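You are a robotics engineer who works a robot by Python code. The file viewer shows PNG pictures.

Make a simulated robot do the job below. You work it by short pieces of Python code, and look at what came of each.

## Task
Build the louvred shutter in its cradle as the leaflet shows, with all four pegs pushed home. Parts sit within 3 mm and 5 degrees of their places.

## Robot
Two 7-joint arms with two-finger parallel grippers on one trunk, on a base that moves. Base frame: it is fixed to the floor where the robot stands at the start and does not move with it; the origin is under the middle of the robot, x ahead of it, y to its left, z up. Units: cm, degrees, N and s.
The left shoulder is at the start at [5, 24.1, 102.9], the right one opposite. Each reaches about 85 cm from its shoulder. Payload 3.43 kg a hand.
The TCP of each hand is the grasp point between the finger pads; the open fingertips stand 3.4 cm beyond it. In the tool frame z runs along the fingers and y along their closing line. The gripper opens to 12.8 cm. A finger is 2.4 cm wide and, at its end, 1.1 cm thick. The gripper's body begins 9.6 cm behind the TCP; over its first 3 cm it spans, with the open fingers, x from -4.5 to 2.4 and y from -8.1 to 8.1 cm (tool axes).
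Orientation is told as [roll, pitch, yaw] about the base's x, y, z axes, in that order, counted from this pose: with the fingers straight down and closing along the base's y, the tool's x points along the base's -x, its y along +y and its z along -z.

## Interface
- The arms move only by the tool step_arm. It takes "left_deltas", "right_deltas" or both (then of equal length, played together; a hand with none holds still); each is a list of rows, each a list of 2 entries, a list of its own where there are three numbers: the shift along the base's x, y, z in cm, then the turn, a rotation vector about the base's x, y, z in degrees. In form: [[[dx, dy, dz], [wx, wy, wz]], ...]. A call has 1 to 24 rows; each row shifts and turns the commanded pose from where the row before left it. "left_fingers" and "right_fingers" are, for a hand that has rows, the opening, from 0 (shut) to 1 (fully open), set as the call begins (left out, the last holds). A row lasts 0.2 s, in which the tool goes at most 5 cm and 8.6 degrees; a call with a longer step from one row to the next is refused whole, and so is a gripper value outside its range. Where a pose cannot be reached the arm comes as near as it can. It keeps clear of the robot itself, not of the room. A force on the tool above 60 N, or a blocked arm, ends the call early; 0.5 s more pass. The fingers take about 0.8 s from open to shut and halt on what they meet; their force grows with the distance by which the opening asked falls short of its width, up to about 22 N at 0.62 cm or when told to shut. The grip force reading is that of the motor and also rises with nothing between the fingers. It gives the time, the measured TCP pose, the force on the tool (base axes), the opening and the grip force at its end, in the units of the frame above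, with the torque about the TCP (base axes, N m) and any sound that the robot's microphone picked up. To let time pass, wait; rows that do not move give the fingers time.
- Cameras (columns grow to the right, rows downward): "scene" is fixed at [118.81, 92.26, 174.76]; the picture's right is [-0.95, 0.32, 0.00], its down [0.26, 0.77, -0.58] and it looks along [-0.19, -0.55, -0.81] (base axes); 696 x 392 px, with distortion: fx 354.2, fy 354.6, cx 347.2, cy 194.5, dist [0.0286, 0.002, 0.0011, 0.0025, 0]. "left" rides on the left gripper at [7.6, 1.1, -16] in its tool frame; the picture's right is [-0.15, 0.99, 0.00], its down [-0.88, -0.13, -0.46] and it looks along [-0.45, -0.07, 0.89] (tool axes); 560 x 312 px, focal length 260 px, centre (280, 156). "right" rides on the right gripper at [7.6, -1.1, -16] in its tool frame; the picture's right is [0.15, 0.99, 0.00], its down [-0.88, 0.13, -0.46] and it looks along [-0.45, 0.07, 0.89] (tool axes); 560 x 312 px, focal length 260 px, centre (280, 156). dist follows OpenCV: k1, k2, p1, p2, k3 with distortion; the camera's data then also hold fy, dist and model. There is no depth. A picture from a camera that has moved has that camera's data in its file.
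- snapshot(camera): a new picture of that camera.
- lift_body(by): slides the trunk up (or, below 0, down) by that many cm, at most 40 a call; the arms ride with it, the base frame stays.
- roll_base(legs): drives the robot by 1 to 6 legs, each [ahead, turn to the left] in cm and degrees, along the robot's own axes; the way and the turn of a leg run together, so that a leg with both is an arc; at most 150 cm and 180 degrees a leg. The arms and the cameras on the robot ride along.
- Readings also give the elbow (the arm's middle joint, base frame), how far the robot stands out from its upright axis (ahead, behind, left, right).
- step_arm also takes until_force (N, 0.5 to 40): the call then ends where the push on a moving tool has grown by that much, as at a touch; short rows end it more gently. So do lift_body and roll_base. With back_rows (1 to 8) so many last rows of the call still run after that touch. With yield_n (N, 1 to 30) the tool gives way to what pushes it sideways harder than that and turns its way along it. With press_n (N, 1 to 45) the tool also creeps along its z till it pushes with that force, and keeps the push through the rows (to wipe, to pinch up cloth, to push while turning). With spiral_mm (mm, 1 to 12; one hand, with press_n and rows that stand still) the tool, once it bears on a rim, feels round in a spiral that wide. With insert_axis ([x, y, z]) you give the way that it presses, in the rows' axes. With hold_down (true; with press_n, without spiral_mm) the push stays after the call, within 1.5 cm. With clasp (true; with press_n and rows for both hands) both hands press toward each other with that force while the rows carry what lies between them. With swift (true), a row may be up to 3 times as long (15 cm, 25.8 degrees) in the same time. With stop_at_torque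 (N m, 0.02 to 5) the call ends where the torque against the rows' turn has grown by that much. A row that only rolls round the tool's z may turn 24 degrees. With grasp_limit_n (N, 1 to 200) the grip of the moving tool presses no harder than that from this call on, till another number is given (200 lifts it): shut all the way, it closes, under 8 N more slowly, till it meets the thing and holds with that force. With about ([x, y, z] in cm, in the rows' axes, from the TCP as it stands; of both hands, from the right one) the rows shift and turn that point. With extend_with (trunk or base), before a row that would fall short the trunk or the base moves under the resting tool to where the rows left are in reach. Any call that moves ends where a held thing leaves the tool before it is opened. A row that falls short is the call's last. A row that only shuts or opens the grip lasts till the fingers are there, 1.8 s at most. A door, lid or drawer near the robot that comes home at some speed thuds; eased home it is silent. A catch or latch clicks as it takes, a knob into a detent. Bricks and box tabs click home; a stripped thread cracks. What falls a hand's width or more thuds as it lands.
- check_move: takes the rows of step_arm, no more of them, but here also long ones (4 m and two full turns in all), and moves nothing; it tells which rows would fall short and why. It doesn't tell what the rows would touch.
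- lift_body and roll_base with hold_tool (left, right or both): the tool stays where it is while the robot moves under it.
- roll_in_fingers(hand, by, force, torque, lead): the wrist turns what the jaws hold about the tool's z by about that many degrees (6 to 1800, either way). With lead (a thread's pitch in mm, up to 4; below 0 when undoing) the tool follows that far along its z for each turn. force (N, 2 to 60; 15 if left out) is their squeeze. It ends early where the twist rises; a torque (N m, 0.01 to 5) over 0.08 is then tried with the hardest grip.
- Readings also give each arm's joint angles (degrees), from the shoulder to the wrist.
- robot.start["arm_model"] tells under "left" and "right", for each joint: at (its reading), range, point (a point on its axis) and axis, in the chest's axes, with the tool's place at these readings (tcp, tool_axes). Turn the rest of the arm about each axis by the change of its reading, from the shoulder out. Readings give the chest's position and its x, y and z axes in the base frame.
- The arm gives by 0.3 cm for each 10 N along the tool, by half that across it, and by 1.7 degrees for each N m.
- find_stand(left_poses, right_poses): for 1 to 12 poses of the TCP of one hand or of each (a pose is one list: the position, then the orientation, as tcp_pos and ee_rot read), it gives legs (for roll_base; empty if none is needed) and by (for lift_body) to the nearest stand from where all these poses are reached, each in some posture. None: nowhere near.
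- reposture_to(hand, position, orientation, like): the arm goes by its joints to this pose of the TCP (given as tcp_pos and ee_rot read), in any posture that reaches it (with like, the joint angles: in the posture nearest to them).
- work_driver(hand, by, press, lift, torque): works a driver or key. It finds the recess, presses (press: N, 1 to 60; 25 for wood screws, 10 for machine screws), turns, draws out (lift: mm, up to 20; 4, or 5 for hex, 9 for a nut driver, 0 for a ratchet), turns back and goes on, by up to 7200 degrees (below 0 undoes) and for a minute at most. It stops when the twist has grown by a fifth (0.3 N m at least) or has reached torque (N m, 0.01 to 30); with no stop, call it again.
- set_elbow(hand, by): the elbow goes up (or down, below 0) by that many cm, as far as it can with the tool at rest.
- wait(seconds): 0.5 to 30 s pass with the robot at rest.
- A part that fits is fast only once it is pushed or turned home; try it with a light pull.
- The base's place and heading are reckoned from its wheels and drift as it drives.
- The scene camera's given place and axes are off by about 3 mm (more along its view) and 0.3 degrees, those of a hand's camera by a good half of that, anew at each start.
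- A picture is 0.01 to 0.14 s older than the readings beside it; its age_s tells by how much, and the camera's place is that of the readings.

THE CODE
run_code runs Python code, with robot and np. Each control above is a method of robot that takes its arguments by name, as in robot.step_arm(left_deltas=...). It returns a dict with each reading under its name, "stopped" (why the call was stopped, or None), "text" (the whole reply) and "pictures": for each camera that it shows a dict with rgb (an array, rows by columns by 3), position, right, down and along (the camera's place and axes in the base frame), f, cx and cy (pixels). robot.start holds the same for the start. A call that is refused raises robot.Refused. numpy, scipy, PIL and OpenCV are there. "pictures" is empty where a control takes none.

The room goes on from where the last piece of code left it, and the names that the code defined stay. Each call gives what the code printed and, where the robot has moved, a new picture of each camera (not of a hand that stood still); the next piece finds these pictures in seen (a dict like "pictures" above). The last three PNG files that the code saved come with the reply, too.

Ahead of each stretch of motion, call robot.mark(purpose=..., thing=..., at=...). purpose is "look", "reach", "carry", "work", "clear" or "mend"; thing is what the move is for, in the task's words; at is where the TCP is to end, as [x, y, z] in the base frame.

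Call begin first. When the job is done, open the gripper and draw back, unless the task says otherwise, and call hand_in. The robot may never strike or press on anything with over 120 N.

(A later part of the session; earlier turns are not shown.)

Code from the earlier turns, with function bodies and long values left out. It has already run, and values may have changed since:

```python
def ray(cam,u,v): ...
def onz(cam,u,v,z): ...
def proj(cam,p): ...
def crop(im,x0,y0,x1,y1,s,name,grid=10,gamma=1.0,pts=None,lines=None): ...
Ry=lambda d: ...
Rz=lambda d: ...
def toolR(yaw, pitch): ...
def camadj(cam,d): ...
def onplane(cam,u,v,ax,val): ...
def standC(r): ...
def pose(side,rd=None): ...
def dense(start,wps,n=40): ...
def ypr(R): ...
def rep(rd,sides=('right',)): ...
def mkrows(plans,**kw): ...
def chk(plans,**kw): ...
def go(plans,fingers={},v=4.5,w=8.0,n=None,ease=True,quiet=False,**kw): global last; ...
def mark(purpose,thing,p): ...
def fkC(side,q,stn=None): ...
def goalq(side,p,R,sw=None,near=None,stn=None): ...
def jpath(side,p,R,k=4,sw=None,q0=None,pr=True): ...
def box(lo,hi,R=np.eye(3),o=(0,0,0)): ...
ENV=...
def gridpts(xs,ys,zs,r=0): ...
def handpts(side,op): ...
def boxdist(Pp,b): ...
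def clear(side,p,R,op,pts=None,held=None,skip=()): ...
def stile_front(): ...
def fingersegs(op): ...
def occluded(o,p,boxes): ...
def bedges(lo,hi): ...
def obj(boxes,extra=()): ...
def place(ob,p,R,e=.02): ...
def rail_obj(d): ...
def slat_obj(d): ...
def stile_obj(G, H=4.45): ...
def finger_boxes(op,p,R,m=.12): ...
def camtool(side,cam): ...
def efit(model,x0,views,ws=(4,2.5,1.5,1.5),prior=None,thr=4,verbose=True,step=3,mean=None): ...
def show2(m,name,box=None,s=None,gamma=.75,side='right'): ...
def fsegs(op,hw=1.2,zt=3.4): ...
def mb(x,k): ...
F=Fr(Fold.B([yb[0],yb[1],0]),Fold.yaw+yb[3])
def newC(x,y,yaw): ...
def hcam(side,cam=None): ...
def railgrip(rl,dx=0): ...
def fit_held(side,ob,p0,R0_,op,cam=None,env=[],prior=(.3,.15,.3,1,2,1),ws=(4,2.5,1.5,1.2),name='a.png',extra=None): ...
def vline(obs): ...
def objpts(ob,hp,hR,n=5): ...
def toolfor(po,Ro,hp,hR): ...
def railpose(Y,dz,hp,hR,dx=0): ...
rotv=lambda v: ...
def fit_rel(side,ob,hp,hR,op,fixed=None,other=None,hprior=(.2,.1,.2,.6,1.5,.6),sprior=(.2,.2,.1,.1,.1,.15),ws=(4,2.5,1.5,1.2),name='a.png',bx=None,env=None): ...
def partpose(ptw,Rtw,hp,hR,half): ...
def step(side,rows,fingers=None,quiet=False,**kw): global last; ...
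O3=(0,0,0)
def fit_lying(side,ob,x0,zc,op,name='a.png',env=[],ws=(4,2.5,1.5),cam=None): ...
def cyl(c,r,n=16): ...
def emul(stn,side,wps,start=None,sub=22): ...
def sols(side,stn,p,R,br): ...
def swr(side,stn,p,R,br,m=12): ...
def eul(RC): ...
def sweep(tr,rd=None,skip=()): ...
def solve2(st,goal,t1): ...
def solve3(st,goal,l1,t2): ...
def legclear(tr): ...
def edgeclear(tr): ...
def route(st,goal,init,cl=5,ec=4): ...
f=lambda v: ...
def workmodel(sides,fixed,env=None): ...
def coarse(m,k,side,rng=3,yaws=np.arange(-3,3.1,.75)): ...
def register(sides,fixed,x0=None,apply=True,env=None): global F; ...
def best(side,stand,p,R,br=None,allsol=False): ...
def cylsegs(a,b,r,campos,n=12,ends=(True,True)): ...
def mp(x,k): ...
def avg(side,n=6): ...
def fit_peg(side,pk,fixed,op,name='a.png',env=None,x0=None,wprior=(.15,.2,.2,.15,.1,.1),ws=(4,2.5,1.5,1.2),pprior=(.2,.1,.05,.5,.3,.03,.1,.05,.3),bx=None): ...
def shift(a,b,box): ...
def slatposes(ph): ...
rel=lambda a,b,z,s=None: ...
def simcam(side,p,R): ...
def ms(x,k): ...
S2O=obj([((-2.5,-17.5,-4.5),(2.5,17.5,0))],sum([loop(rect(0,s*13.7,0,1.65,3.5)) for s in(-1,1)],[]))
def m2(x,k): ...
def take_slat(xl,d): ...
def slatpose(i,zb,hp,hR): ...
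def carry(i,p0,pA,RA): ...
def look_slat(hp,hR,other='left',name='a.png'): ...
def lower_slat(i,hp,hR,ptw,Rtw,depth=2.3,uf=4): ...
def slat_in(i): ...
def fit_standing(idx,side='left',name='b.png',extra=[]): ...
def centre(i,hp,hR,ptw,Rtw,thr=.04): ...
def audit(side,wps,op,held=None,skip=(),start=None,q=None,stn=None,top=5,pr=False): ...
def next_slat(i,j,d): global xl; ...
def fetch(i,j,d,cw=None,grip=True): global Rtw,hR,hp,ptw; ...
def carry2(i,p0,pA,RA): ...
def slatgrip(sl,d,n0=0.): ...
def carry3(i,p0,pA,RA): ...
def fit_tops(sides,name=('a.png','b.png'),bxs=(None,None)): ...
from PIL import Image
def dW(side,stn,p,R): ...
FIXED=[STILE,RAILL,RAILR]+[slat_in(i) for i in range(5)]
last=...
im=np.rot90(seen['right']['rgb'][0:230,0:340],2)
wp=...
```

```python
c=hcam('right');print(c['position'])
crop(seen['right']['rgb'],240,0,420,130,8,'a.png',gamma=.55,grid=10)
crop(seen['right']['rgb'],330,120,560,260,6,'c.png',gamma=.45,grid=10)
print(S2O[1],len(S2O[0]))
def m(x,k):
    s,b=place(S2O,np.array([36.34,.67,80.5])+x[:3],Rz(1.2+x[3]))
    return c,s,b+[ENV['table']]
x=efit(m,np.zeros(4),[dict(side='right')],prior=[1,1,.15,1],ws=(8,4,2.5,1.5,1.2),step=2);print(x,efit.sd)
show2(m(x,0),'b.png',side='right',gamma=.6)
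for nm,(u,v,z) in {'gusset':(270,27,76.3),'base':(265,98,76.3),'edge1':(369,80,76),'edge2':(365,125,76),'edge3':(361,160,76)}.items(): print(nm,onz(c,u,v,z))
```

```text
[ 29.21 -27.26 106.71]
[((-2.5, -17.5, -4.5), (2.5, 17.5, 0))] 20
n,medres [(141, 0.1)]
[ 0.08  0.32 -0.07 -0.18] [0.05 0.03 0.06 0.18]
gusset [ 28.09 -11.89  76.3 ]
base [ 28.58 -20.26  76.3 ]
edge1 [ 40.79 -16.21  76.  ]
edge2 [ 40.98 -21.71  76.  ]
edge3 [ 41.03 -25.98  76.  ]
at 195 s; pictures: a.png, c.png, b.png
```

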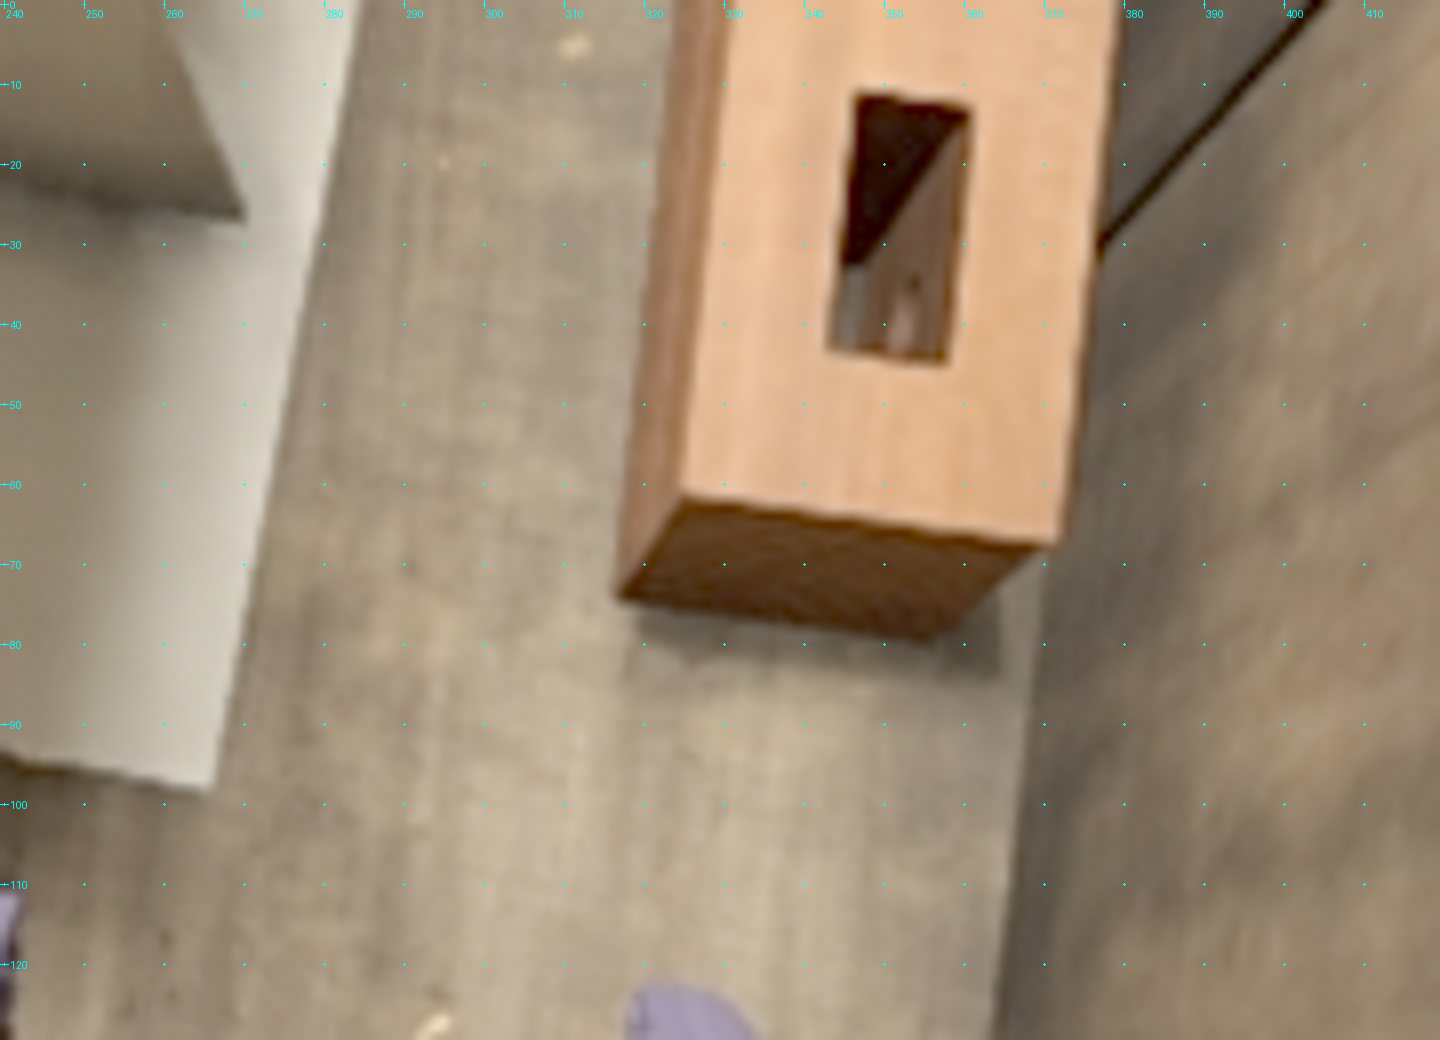

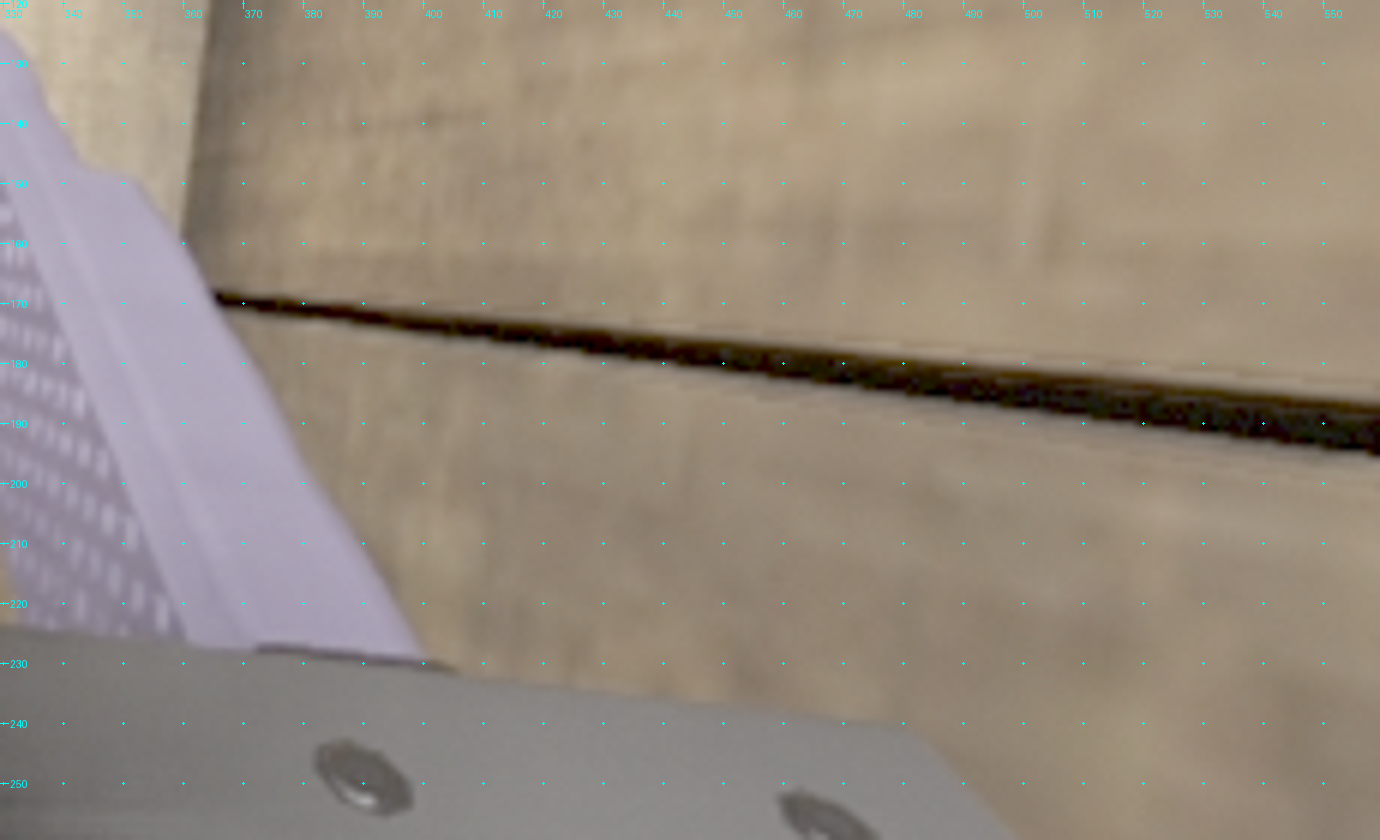

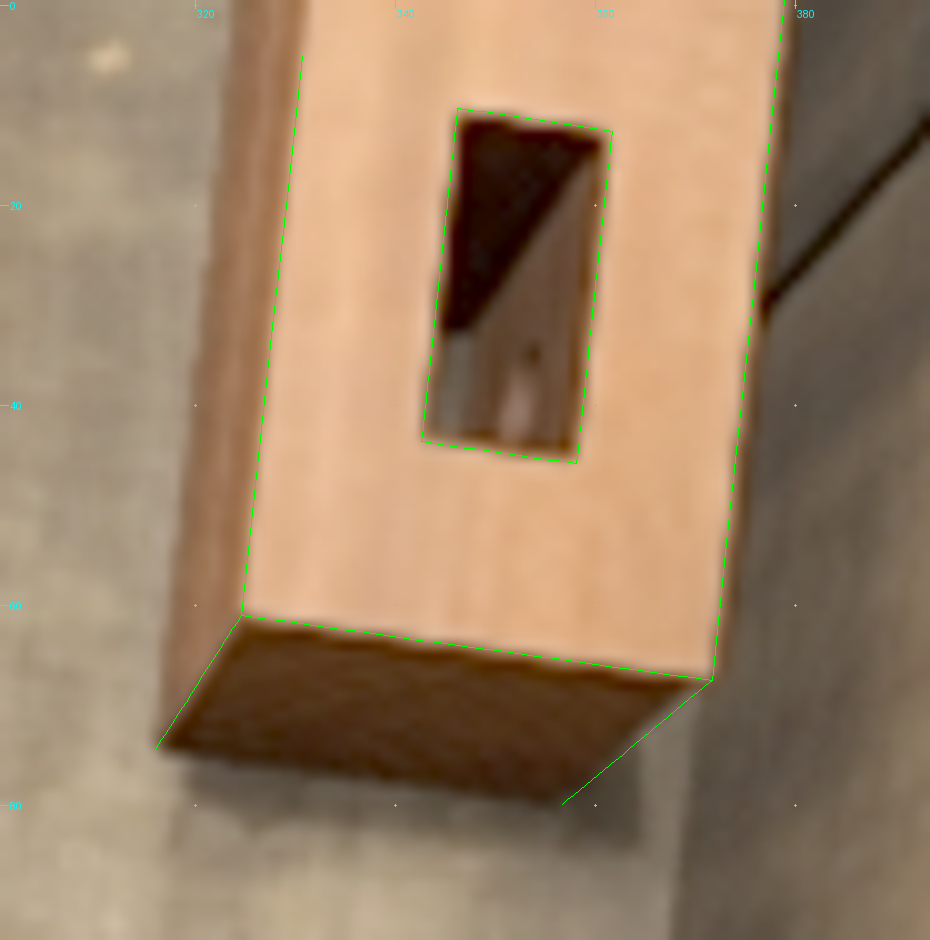

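```python
S2=(np.array([36.34,.67,80.5])+x[:3],Rz(1.2+x[3]));print(S2[0])
avg('left',6);avg('scene',6)
crop(seen['left']['rgb'],50,30,260,185,6,'a.png',gamma=.8,grid=10)
crop(seen['scene']['rgb'],200,10,390,245,5,'b.png',gamma=.7,grid=10)
crop(seen['right']['rgb'],70,0,290,110,6,'c.png',gamma=.55,grid=10)
```

```text
[36.42  0.99 80.43]
at 195 s; pictures: a.png, b.png, c.png
```

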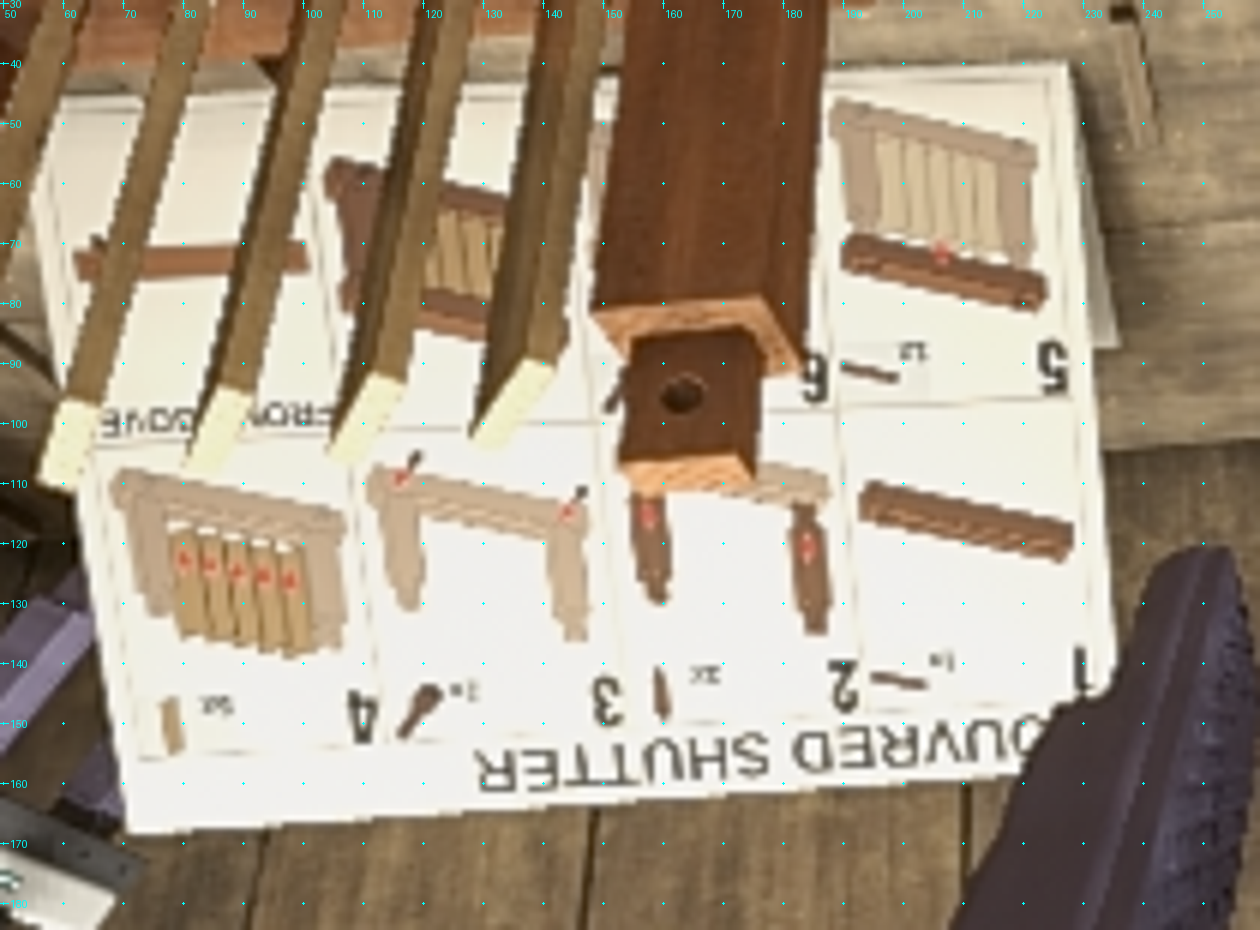

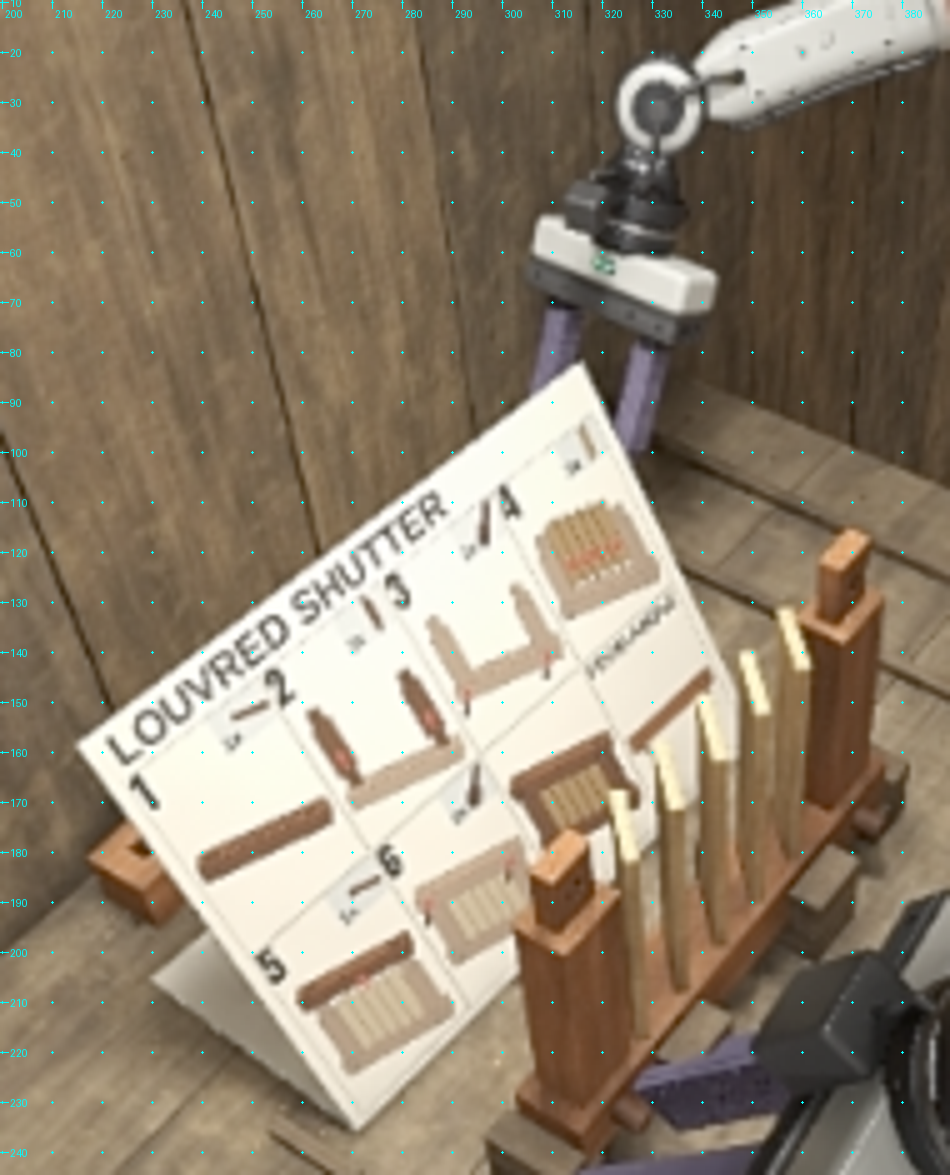

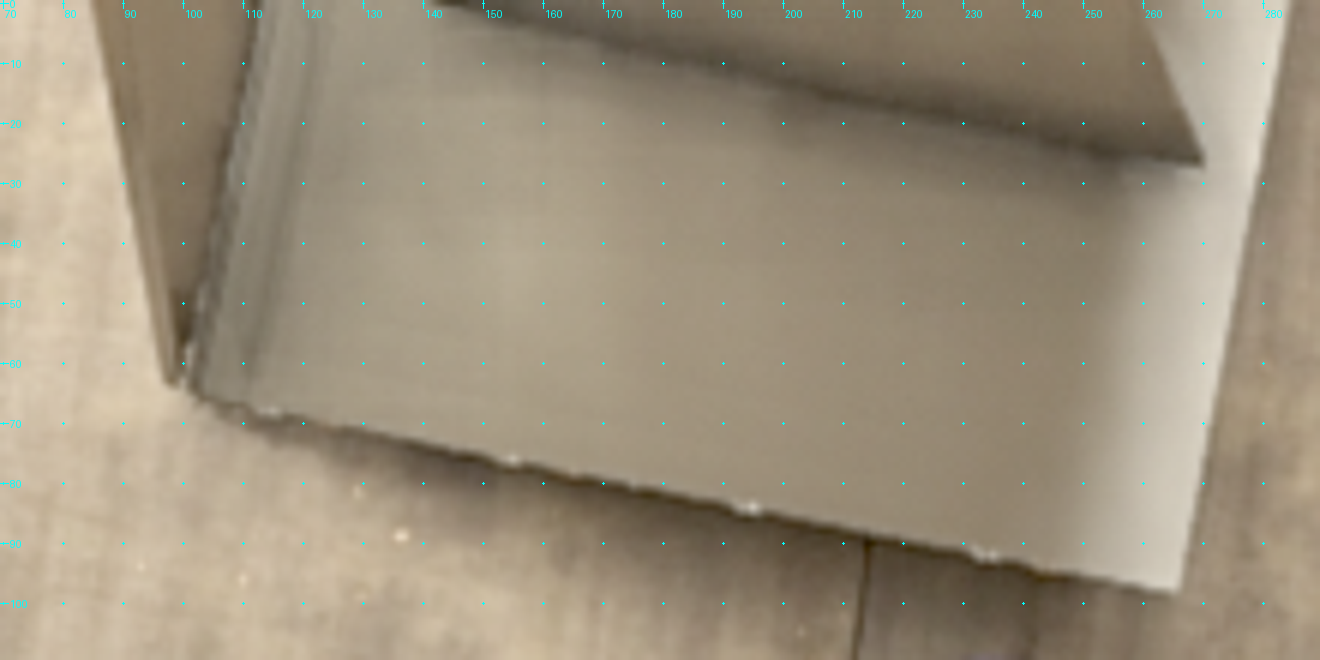

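```python
from scipy.optimize import least_squares
cl=hcam('left');cr=hcam('right');cs=F.cam(seen['scene'])
def corners(v):
    o=np.array([v[0],v[1],v[6]]);R=Rz(v[2]);u=R@[0,1,0];w=R@[np.sin(np.radians(v[5])),0,np.cos(np.radians(v[5]))]
    return dict(BL=o+u*v[3]/2,BR=o-u*v[3]/2,TL=o+u*v[3]/2+w*v[4],TR=o-u*v[3]/2+w*v[4])
def ld(cam,a,b,uv):
    A=proj(cam,a);B=proj(cam,a+(b-a)*.4);d=(B-A)/np.linalg.norm(B-A);e=np.array(uv)-A;return d[0]*e[1]-d[1]*e[0]
def res(v):
    K=corners(v);c2=camadj(cs,np.r_[v[7:10],0,0,0]) if False else dict(cs,position=cs['position']+v[7:10])
    r=list(proj(cl,K['TR'])-[70.8,168.3])+list(proj(cl,K['BL'])-[227.3,39.8])+[ld(cl,K['BL'],K['TL'],(235.3,139)),ld(cl,K['TR'],K['TL'],(219,158.3)),ld(cl,K['BR'],K['TR'],(54,61))]
    r+=list(proj(cr,K['BR'])-[97,63])+[ld(cr,K['BR'],K['TR'],(84.5,0))]
    r+=list(proj(c2,K['TR'])-[315.7,82.2])+list(proj(c2,K['TL'])-[214.8,158.7])+list(proj(c2,K['BL'])-[271,235.8])
    r+=list(proj(c2,[0,13.7,103.86])-[311.2,179.8])+list(proj(c2,[0,-13.7,103.86])-[367.8,118.5])
    return np.r_[r,(v[6]-76.2)/.1,v[7:10]/2]
s=least_squares(res,[11,1,-4,42,29.7,31,76.2,0,0,0]);print(s.x,s.fun.round(1));K=corners(s.x);print(K)
LV=s.x
# gusset edge
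n=Rz(LV[2])@[0,1,0];g0=onz(cr,270,27,76.3);o,d=ray(cr,259.5,0);g1=o+d*((g0-o)@n)/(d@n);print(g0,g1,np.degrees(np.arctan2(g0[0]-g1[0],g1[2]-g0[2])))
print('hand in scene',proj(dict(cs,position=cs['position']+LV[7:10]),[pose('right')[0]+pose('right')[1]@q for q in [(2.4,8.1,-9.6),(2.4,-8.1,-9.6),(2.4,8.1,-14),(2.4,-8.1,-14),(0,-4,-16),(0,4,-16),(0,0,-23.6)]]))
```

```text
[10.79  1.61 -4.08 41.68 30.09 30.07 76.18 -1.68 -0.21 -0.08] [ 1.2 -0.6  0.4  0.8 -0.3 -0.1  1.6 -0.4  1.2  0.6 -1.4  0.1 -0.1  0.2  0.4 -0.2  0.8  0.3  0.2 -0.4 -0.2 -0.8 -0.1 -0. ]
{'BL': array([12.28, 22.4 , 76.18]), 'BR': array([  9.31, -19.17,  76.18]), 'TL': array([ 27.32,  21.33, 102.23]), 'TR': array([ 24.35, -20.25, 102.23])}
[ 28.09 -11.89  76.3 ] [ 26.89 -11.81  81.06] 14.086466821953636
hand in scene [[297.93  64.35]
 [335.25  79.79]
 [300.24  51.58]
 [338.36  66.77]
 [333.42  56.66]
 [314.65  49.35]
 [328.97  29.5 ]]
at 195 s; pictures: none, as the robot has not moved
```

```python
pt,Rt=camtool('right',F.cam(seen['right']))
ct=dict(cr);ct['position']=Rt.T@(cr['position']-pt)
for k in('right','down','along'): ct[k]=Rt.T@cr[k]
for xx in (2.4,2.0,1.6):
    print(xx,[onplane(ct,u,v,0,xx).round(2).tolist() for u,v in [(79,196),(480,240),(22,247),(527,298),(0,265),(30,253),(515,298)]])
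print('finger',[onplane(ct,u,v,0,1.2).round(2).tolist() for u,v in [(318,124),(333,126),(345,147),(352,149),(399,228),(362,227),(241,111),(226,113),(218,130),(208,131),(162,202),(200,208)]])
crop(seen['right']['rgb'],150,100,410,240,5,'a.png',gamma=.8,grid=10)
```

```text
2.4 [[2.4, -6.14, -9.87], [2.4, 6.19, -9.82], [2.4, -6.1, -11.77], [2.4, 5.99, -11.82], [2.4, -6.13, -12.25], [2.4, -5.83, -11.9], [2.4, 5.63, -11.85]]
2.0 [[2.0, -6.53, -9.4], [2.0, 6.75, -9.34], [2.0, -6.49, -11.44], [2.0, 6.54, -11.49], [2.0, -6.51, -11.96], [2.0, -6.19, -11.59], [2.0, 6.15, -11.53]]
1.6 [[1.6, -6.91, -8.92], [1.6, 7.31, -8.87], [1.6, -6.87, -11.12], [1.6, 7.08, -11.17], [1.6, -6.9, -11.68], [1.6, -6.56, -11.27], [1.6, 6.67, -11.21]]
finger [[1.2, 2.87, 2.89], [1.2, 4.06, 2.91], [1.2, 4.13, -0.89], [1.2, 4.55, -1.06], [1.2, 4.6, -8.22], [1.2, 3.04, -8.41], [1.2, -3.12, 3.42], [1.2, -4.1, 2.48], [1.2, -3.99, -0.89], [1.2, -4.52, -1.25], [1.2, -4.5, -8.27], [1.2, -3.1, -8.37]]
at 195 s; pictures: a.png
```

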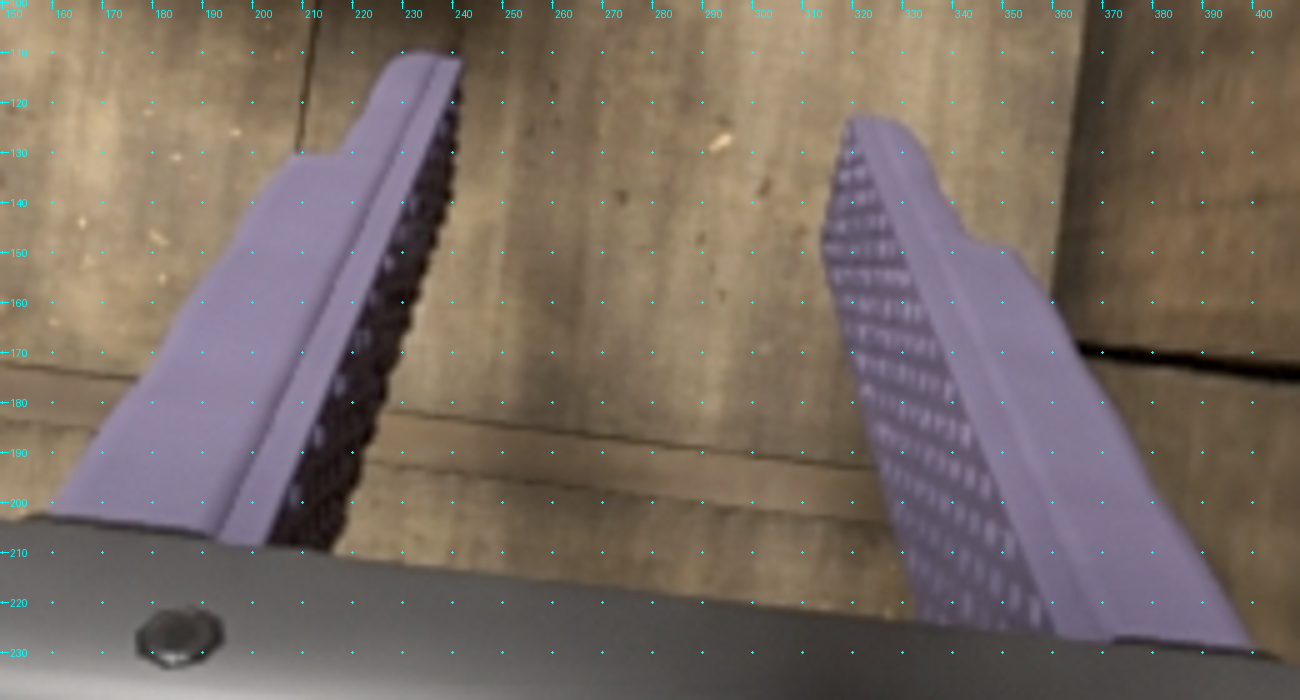

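```python
def handpts(side,op):
    h=op/2;cy=1.1 if side=='left' else -1.1;b=max(6.8,h+1.7)
    return {'tip':gridpts((-1.2,1.2),(-h-1.1,-h,h,h+1.1),(3.4,2,.8,-.4)),'fing':gridpts((-1.2,1.2),(-h-1.7,-h,h,h+1.7),(-.6,-2,-4,-6,-8)),
     'body':gridpts((-4.5,-1,2.4),np.linspace(-b,b,7),(-9.6,-12.6,-14.5)),'back':gridpts((-5,4.5),(-5,0,5),(-15.5,-18)),'cam':np.array([[7.9,cy,-16.8,3.2]]),'wrist':np.array([[0,0,-23.6,5.5]])}
ENV['leaflet']=box((0,-20.9,0),(.35,20.9,30.2),Rz(LV[2])@Ry(LV[5]),(LV[0],LV[1],76.18))
ENV['leafbase']=box((0,-20.8,0),(19.4,20.8,.35),Rz(LV[2]),(LV[0],LV[1],76))
ENV['gussR']=box((-6,-.05,0),(0,.4,22),Rz(LV[2])@Ry(-14),g0);ENV.pop('gussRb',None)
ENV['stile2']=box((-2.5,-17.5,-4.5),(2.5,17.5,0),S2[1],S2[0])
MORT=S2[0]+S2[1]@[0,-13.7,0];print(MORT)
Rg=toolR(-89,-15);op=5.92
pg=MORT+[0,0,-.85]-Rg@[0,op/2+.55,3.4-.85];print(pg,pg+Rg@[-1.2,op/2,3.4],pg+Rg@[1.2,op/2,3.4])
ppre=pg+[0,0,2.9]
wp=[(np.array([32.4,-20,87.2]),toolR(-89.5,-21)),(ppre,Rg)]
audit('right',wp+[(pg,Rg)],op,skip=('stile2',),top=8);audit('right',wp,op,top=3);chk({'right':wp})
```

```text
[ 36.67 -12.71  80.43]
[ 33.17 -13.43  82.04] [ 36.13 -13.66  78.45] [ 36.09 -11.34  79.07]
steps 10 margins [53, 51, 50, 49, 46, 42] q end [ 76.  36. -97.  44. -75.  61. -52.]
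[(('body', 'wall'), (1.4, 10)), (('tip', 'gussR'), (1.6, 10)), (('body', 'leaflet'), (1.6, 5)), (('tip', 'leafbase'), (2.1, 10)), (('fing', 'gussR'), (2.1, 10)), (('fore', 'leaflet'), (2.3, 10)), (('tip', 'table'), (2.4, 10)), (('wrist', 'wall'), (2.7, 8))]
steps 9 margins [53, 51, 50, 50, 49, 47] q end [ 79.  39. -98.  49. -75.  63. -50.]
[(('tip', 'stile2'), (0.9, 9)), (('body', 'wall'), (1.4, 9)), (('body', 'leaflet'), (1.8, 6))]
rows 5
every row is in reach
at 195 s; pictures: scene
```

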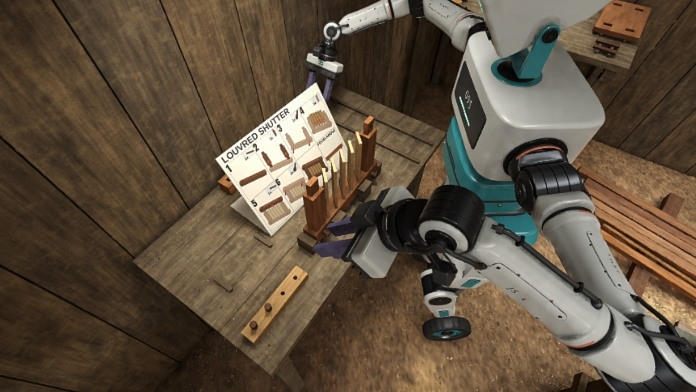

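```python
wp=[(np.array([32.7,-21,87.4]),toolR(-89.5,-22)),(ppre,Rg)]
go({'right':wp},v=3,w=6)
avg('right',6);c=hcam('right');pt,Rt=camtool('right',F.cam(seen['right']))
def m(x,k):
    s,b=place(S2O,S2[0]+x[:3],Rz(x[3])@S2[1])
    return c,s,b+[ENV['table']]+finger_boxes(5.92,pt,Rt)
x=efit(m,np.zeros(4),[dict(side='right')],prior=[1,1,.15,.5],ws=(6,4,2.5,1.5,1.2),step=2);print(x,efit.sd)
show2(m(x,0),'a.png',side='right',gamma=.7)
MORT2=S2[0]+x[:3]+Rz(x[3])@S2[1]@[0,-13.7,0];print(MORT2,'finger pt',pt+Rt@[0,5.92/2+.55,3.4-.85],ypr(Rt))
```

```text
right t 196.7 p [ 33.11 -13.33  84.69] ypr [-88.74 -15.4    0.1 ] F [ 0.02 -1.28 -0.1 ] T [0.   0.   0.01] open 5.92 0.0 q [84, 38, -110, 48, -65, 59, -52] elb [ 12. -38. 118.] chest z 120.7
  > right joints allow a turn about the tool's z of: [230.0, -120.0]
n,medres [(252, 0.09)]
[ 0.02  0.04 -0.   -0.05] [0.01 0.01 0.03 0.05]
[ 36.67 -12.67  80.43] finger pt [ 36.67 -12.47  82.37] [-88.75 -15.46   0.13]
at 197 s; pictures: scene, right, a.png
```

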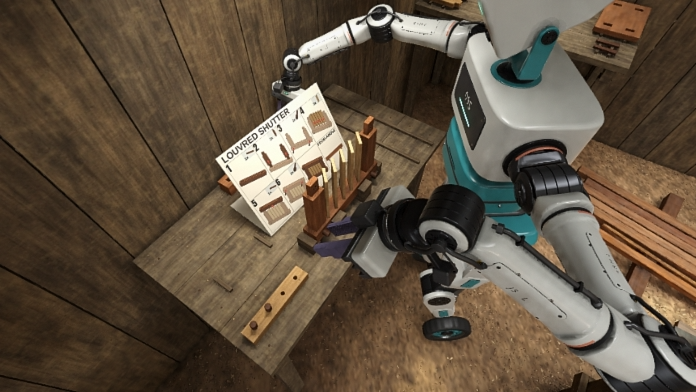

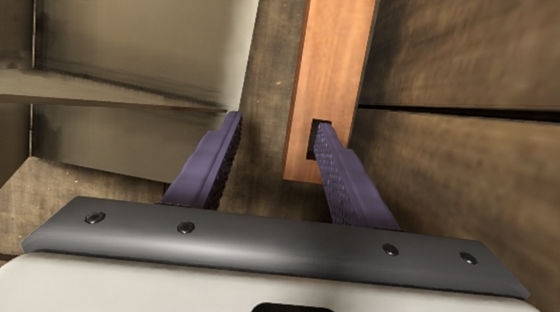

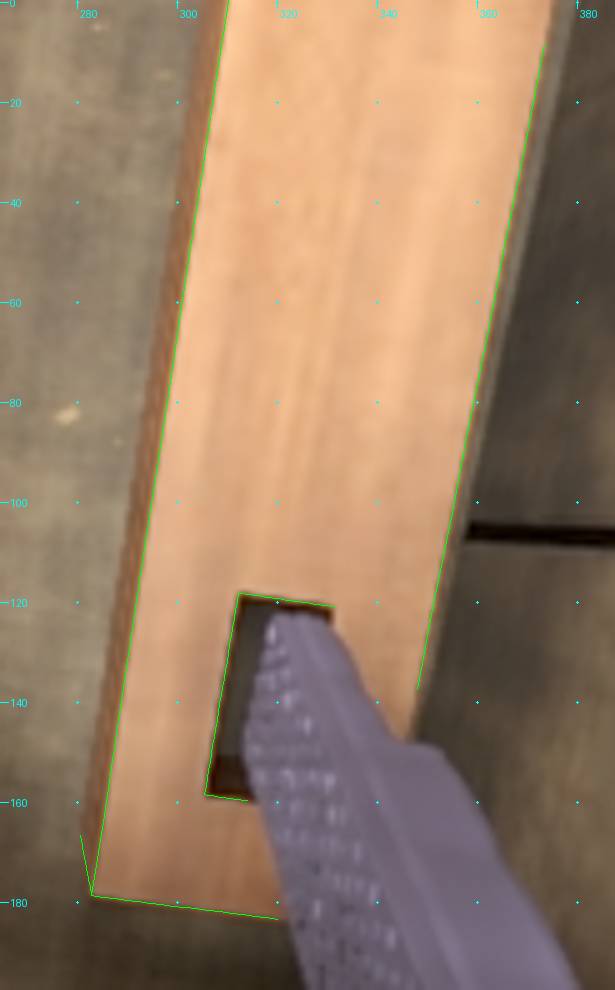

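```python
step('right',[((0,-.2,-1.0),O3),((0,0,-.9),O3),((0,0,-.85),O3)],until_force=4)
if not last['stopped']:
    mark('carry','top stile',(30.3,-38.4,82.1))
    step('right',[(O3,(0,0,-1)),(O3,(0,0,-1)),(O3,(0,0,-1.2)),(O3,(0,0,-1)),(O3,O3),(O3,O3)],fingers=0)
```

```text
right t 198.3 p [ 33.1  -13.64  81.97] ypr [-88.74 -15.5    0.1 ] F [ 0.06 -1.06 -0.4 ] T [-0.03 -0.    0.03] open 5.92 0.2 q [81, 36, -109, 45, -64, 58, -54] elb [ 12. -37. 116.] chest z 120.7
  > right joints allow a turn about the tool's z of: [230.0, -120.0]
right t 199.6 p [ 33.14 -13.7   82.18] ypr [-92.94 -15.5   -0.  ] F [0.54 0.21 0.2 ] T [ 0.13 -0.03  0.12] open 1.66 22.1 q [82, 37, -110, 48, -65, 56, -48] elb [ 12. -38. 116.] chest z 120.7
  > right joints allow a turn about the tool's z of: [230.0, -120.0]
at 200 s; pictures: scene, right
```

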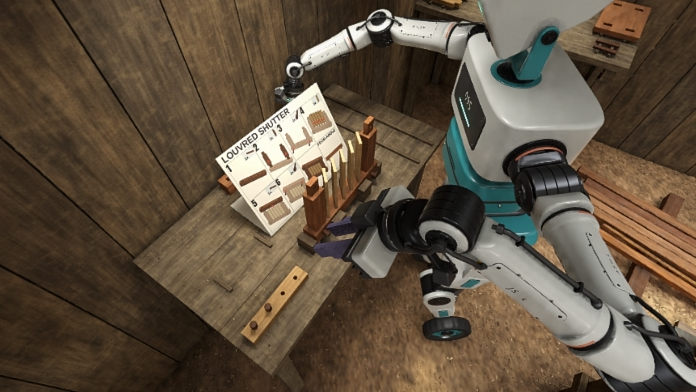

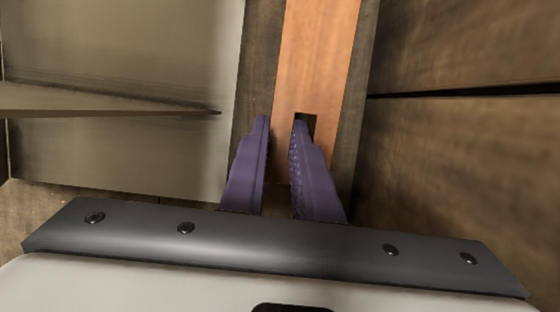

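```python
p,R=pose('right')
wp=[(p+[-2.7,-25,.08],R)]
audit('right',wp,1.66,skip=('stile2',))
go({'right':wp},v=2.6)
avg('right',6);c=hcam('right');pt,Rt=camtool('right',F.cam(seen['right']))
R2=Rz(-3);M=pt+Rt@[0,1.66,2.5];M[2]=80.43;p2=M+R2@[0,13.7,0]
def m(x,k):
    s,b=place(S2O,p2+x[:3],Rz(x[3])@R2@Ry(x[4]))
    return c,s,b+[ENV['table']]+finger_boxes(1.66,pt,Rt)
x=efit(m,np.zeros(5),[dict(side='right')],prior=[1,1,.15,2,1],ws=(6,4,2.5,1.5,1.2),step=2);print(x,efit.sd)
show2(m(x,0),'a.png',side='right',gamma=.7)
S2=(p2+x[:3],Rz(x[3])@R2);print(S2[0],-3+x[3])
```

```text
steps 14 margins [46, 51, 52, 54, 55, 55, 54, 53] q end [  77.   75. -103.   71.  -69.   56.  -64.]
[(('body', 'wall'), (1.6, 0)), (('fore', 'leaflet'), (2.4, 0)), (('tip', 'table'), (2.6, 3)), (('tip', 'leafbase'), (2.9, 4)), (('body', 'gussR'), (2.9, 0))]
right t 202.4 p [ 30.63 -37.73  83.43] ypr [-93.04 -17.1    0.4 ] F [ 0.32  8.24 19.6 ] T [ 0.46  0.11 -0.06] open 1.68 21.7 q [83, 74, -110, 71, -65, 55, -65] elb [  6. -57. 119.] chest z 120.93
  > right joints allow a turn about the tool's z of: [240.0, -110.0]
n,medres [(151, 0.13)]
[ 0.33  0.18  0.08 -1.67 -1.  ] [0.01 0.04 0.14 0.09 0.11]
[ 33.43 -23.28  80.51] -4.66676789947928
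at 202 s; pictures: scene, right, left, a.png
```

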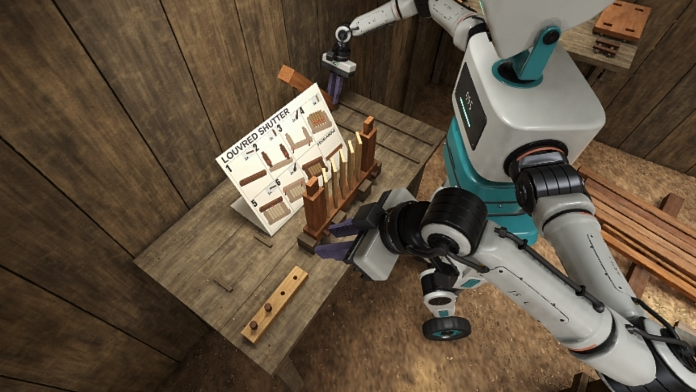

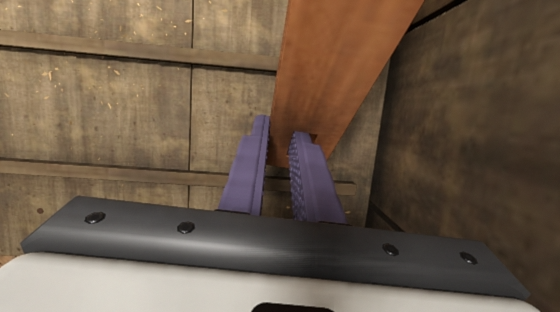

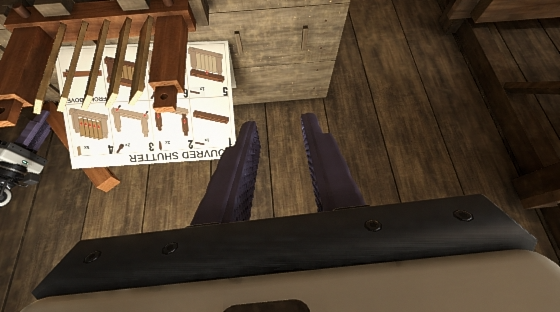

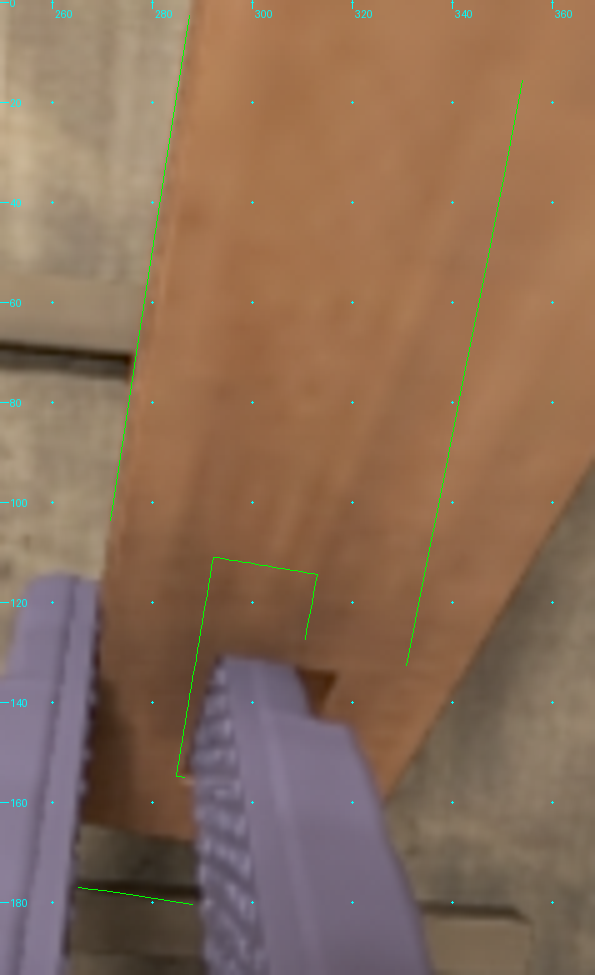

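```python
for s in('left','scene','right'): avg(s,6)
crop(seen['left']['rgb'],0,80,140,230,7,'a.png',gamma=.55,grid=10)
crop(seen['scene']['rgb'],260,20,440,170,7,'b.png',gamma=.55,grid=10)
crop(seen['right']['rgb'],0,0,460,240,3,'c.png',gamma=.6,grid=20)
```

```text
at 202 s; pictures: a.png, b.png, c.png
```

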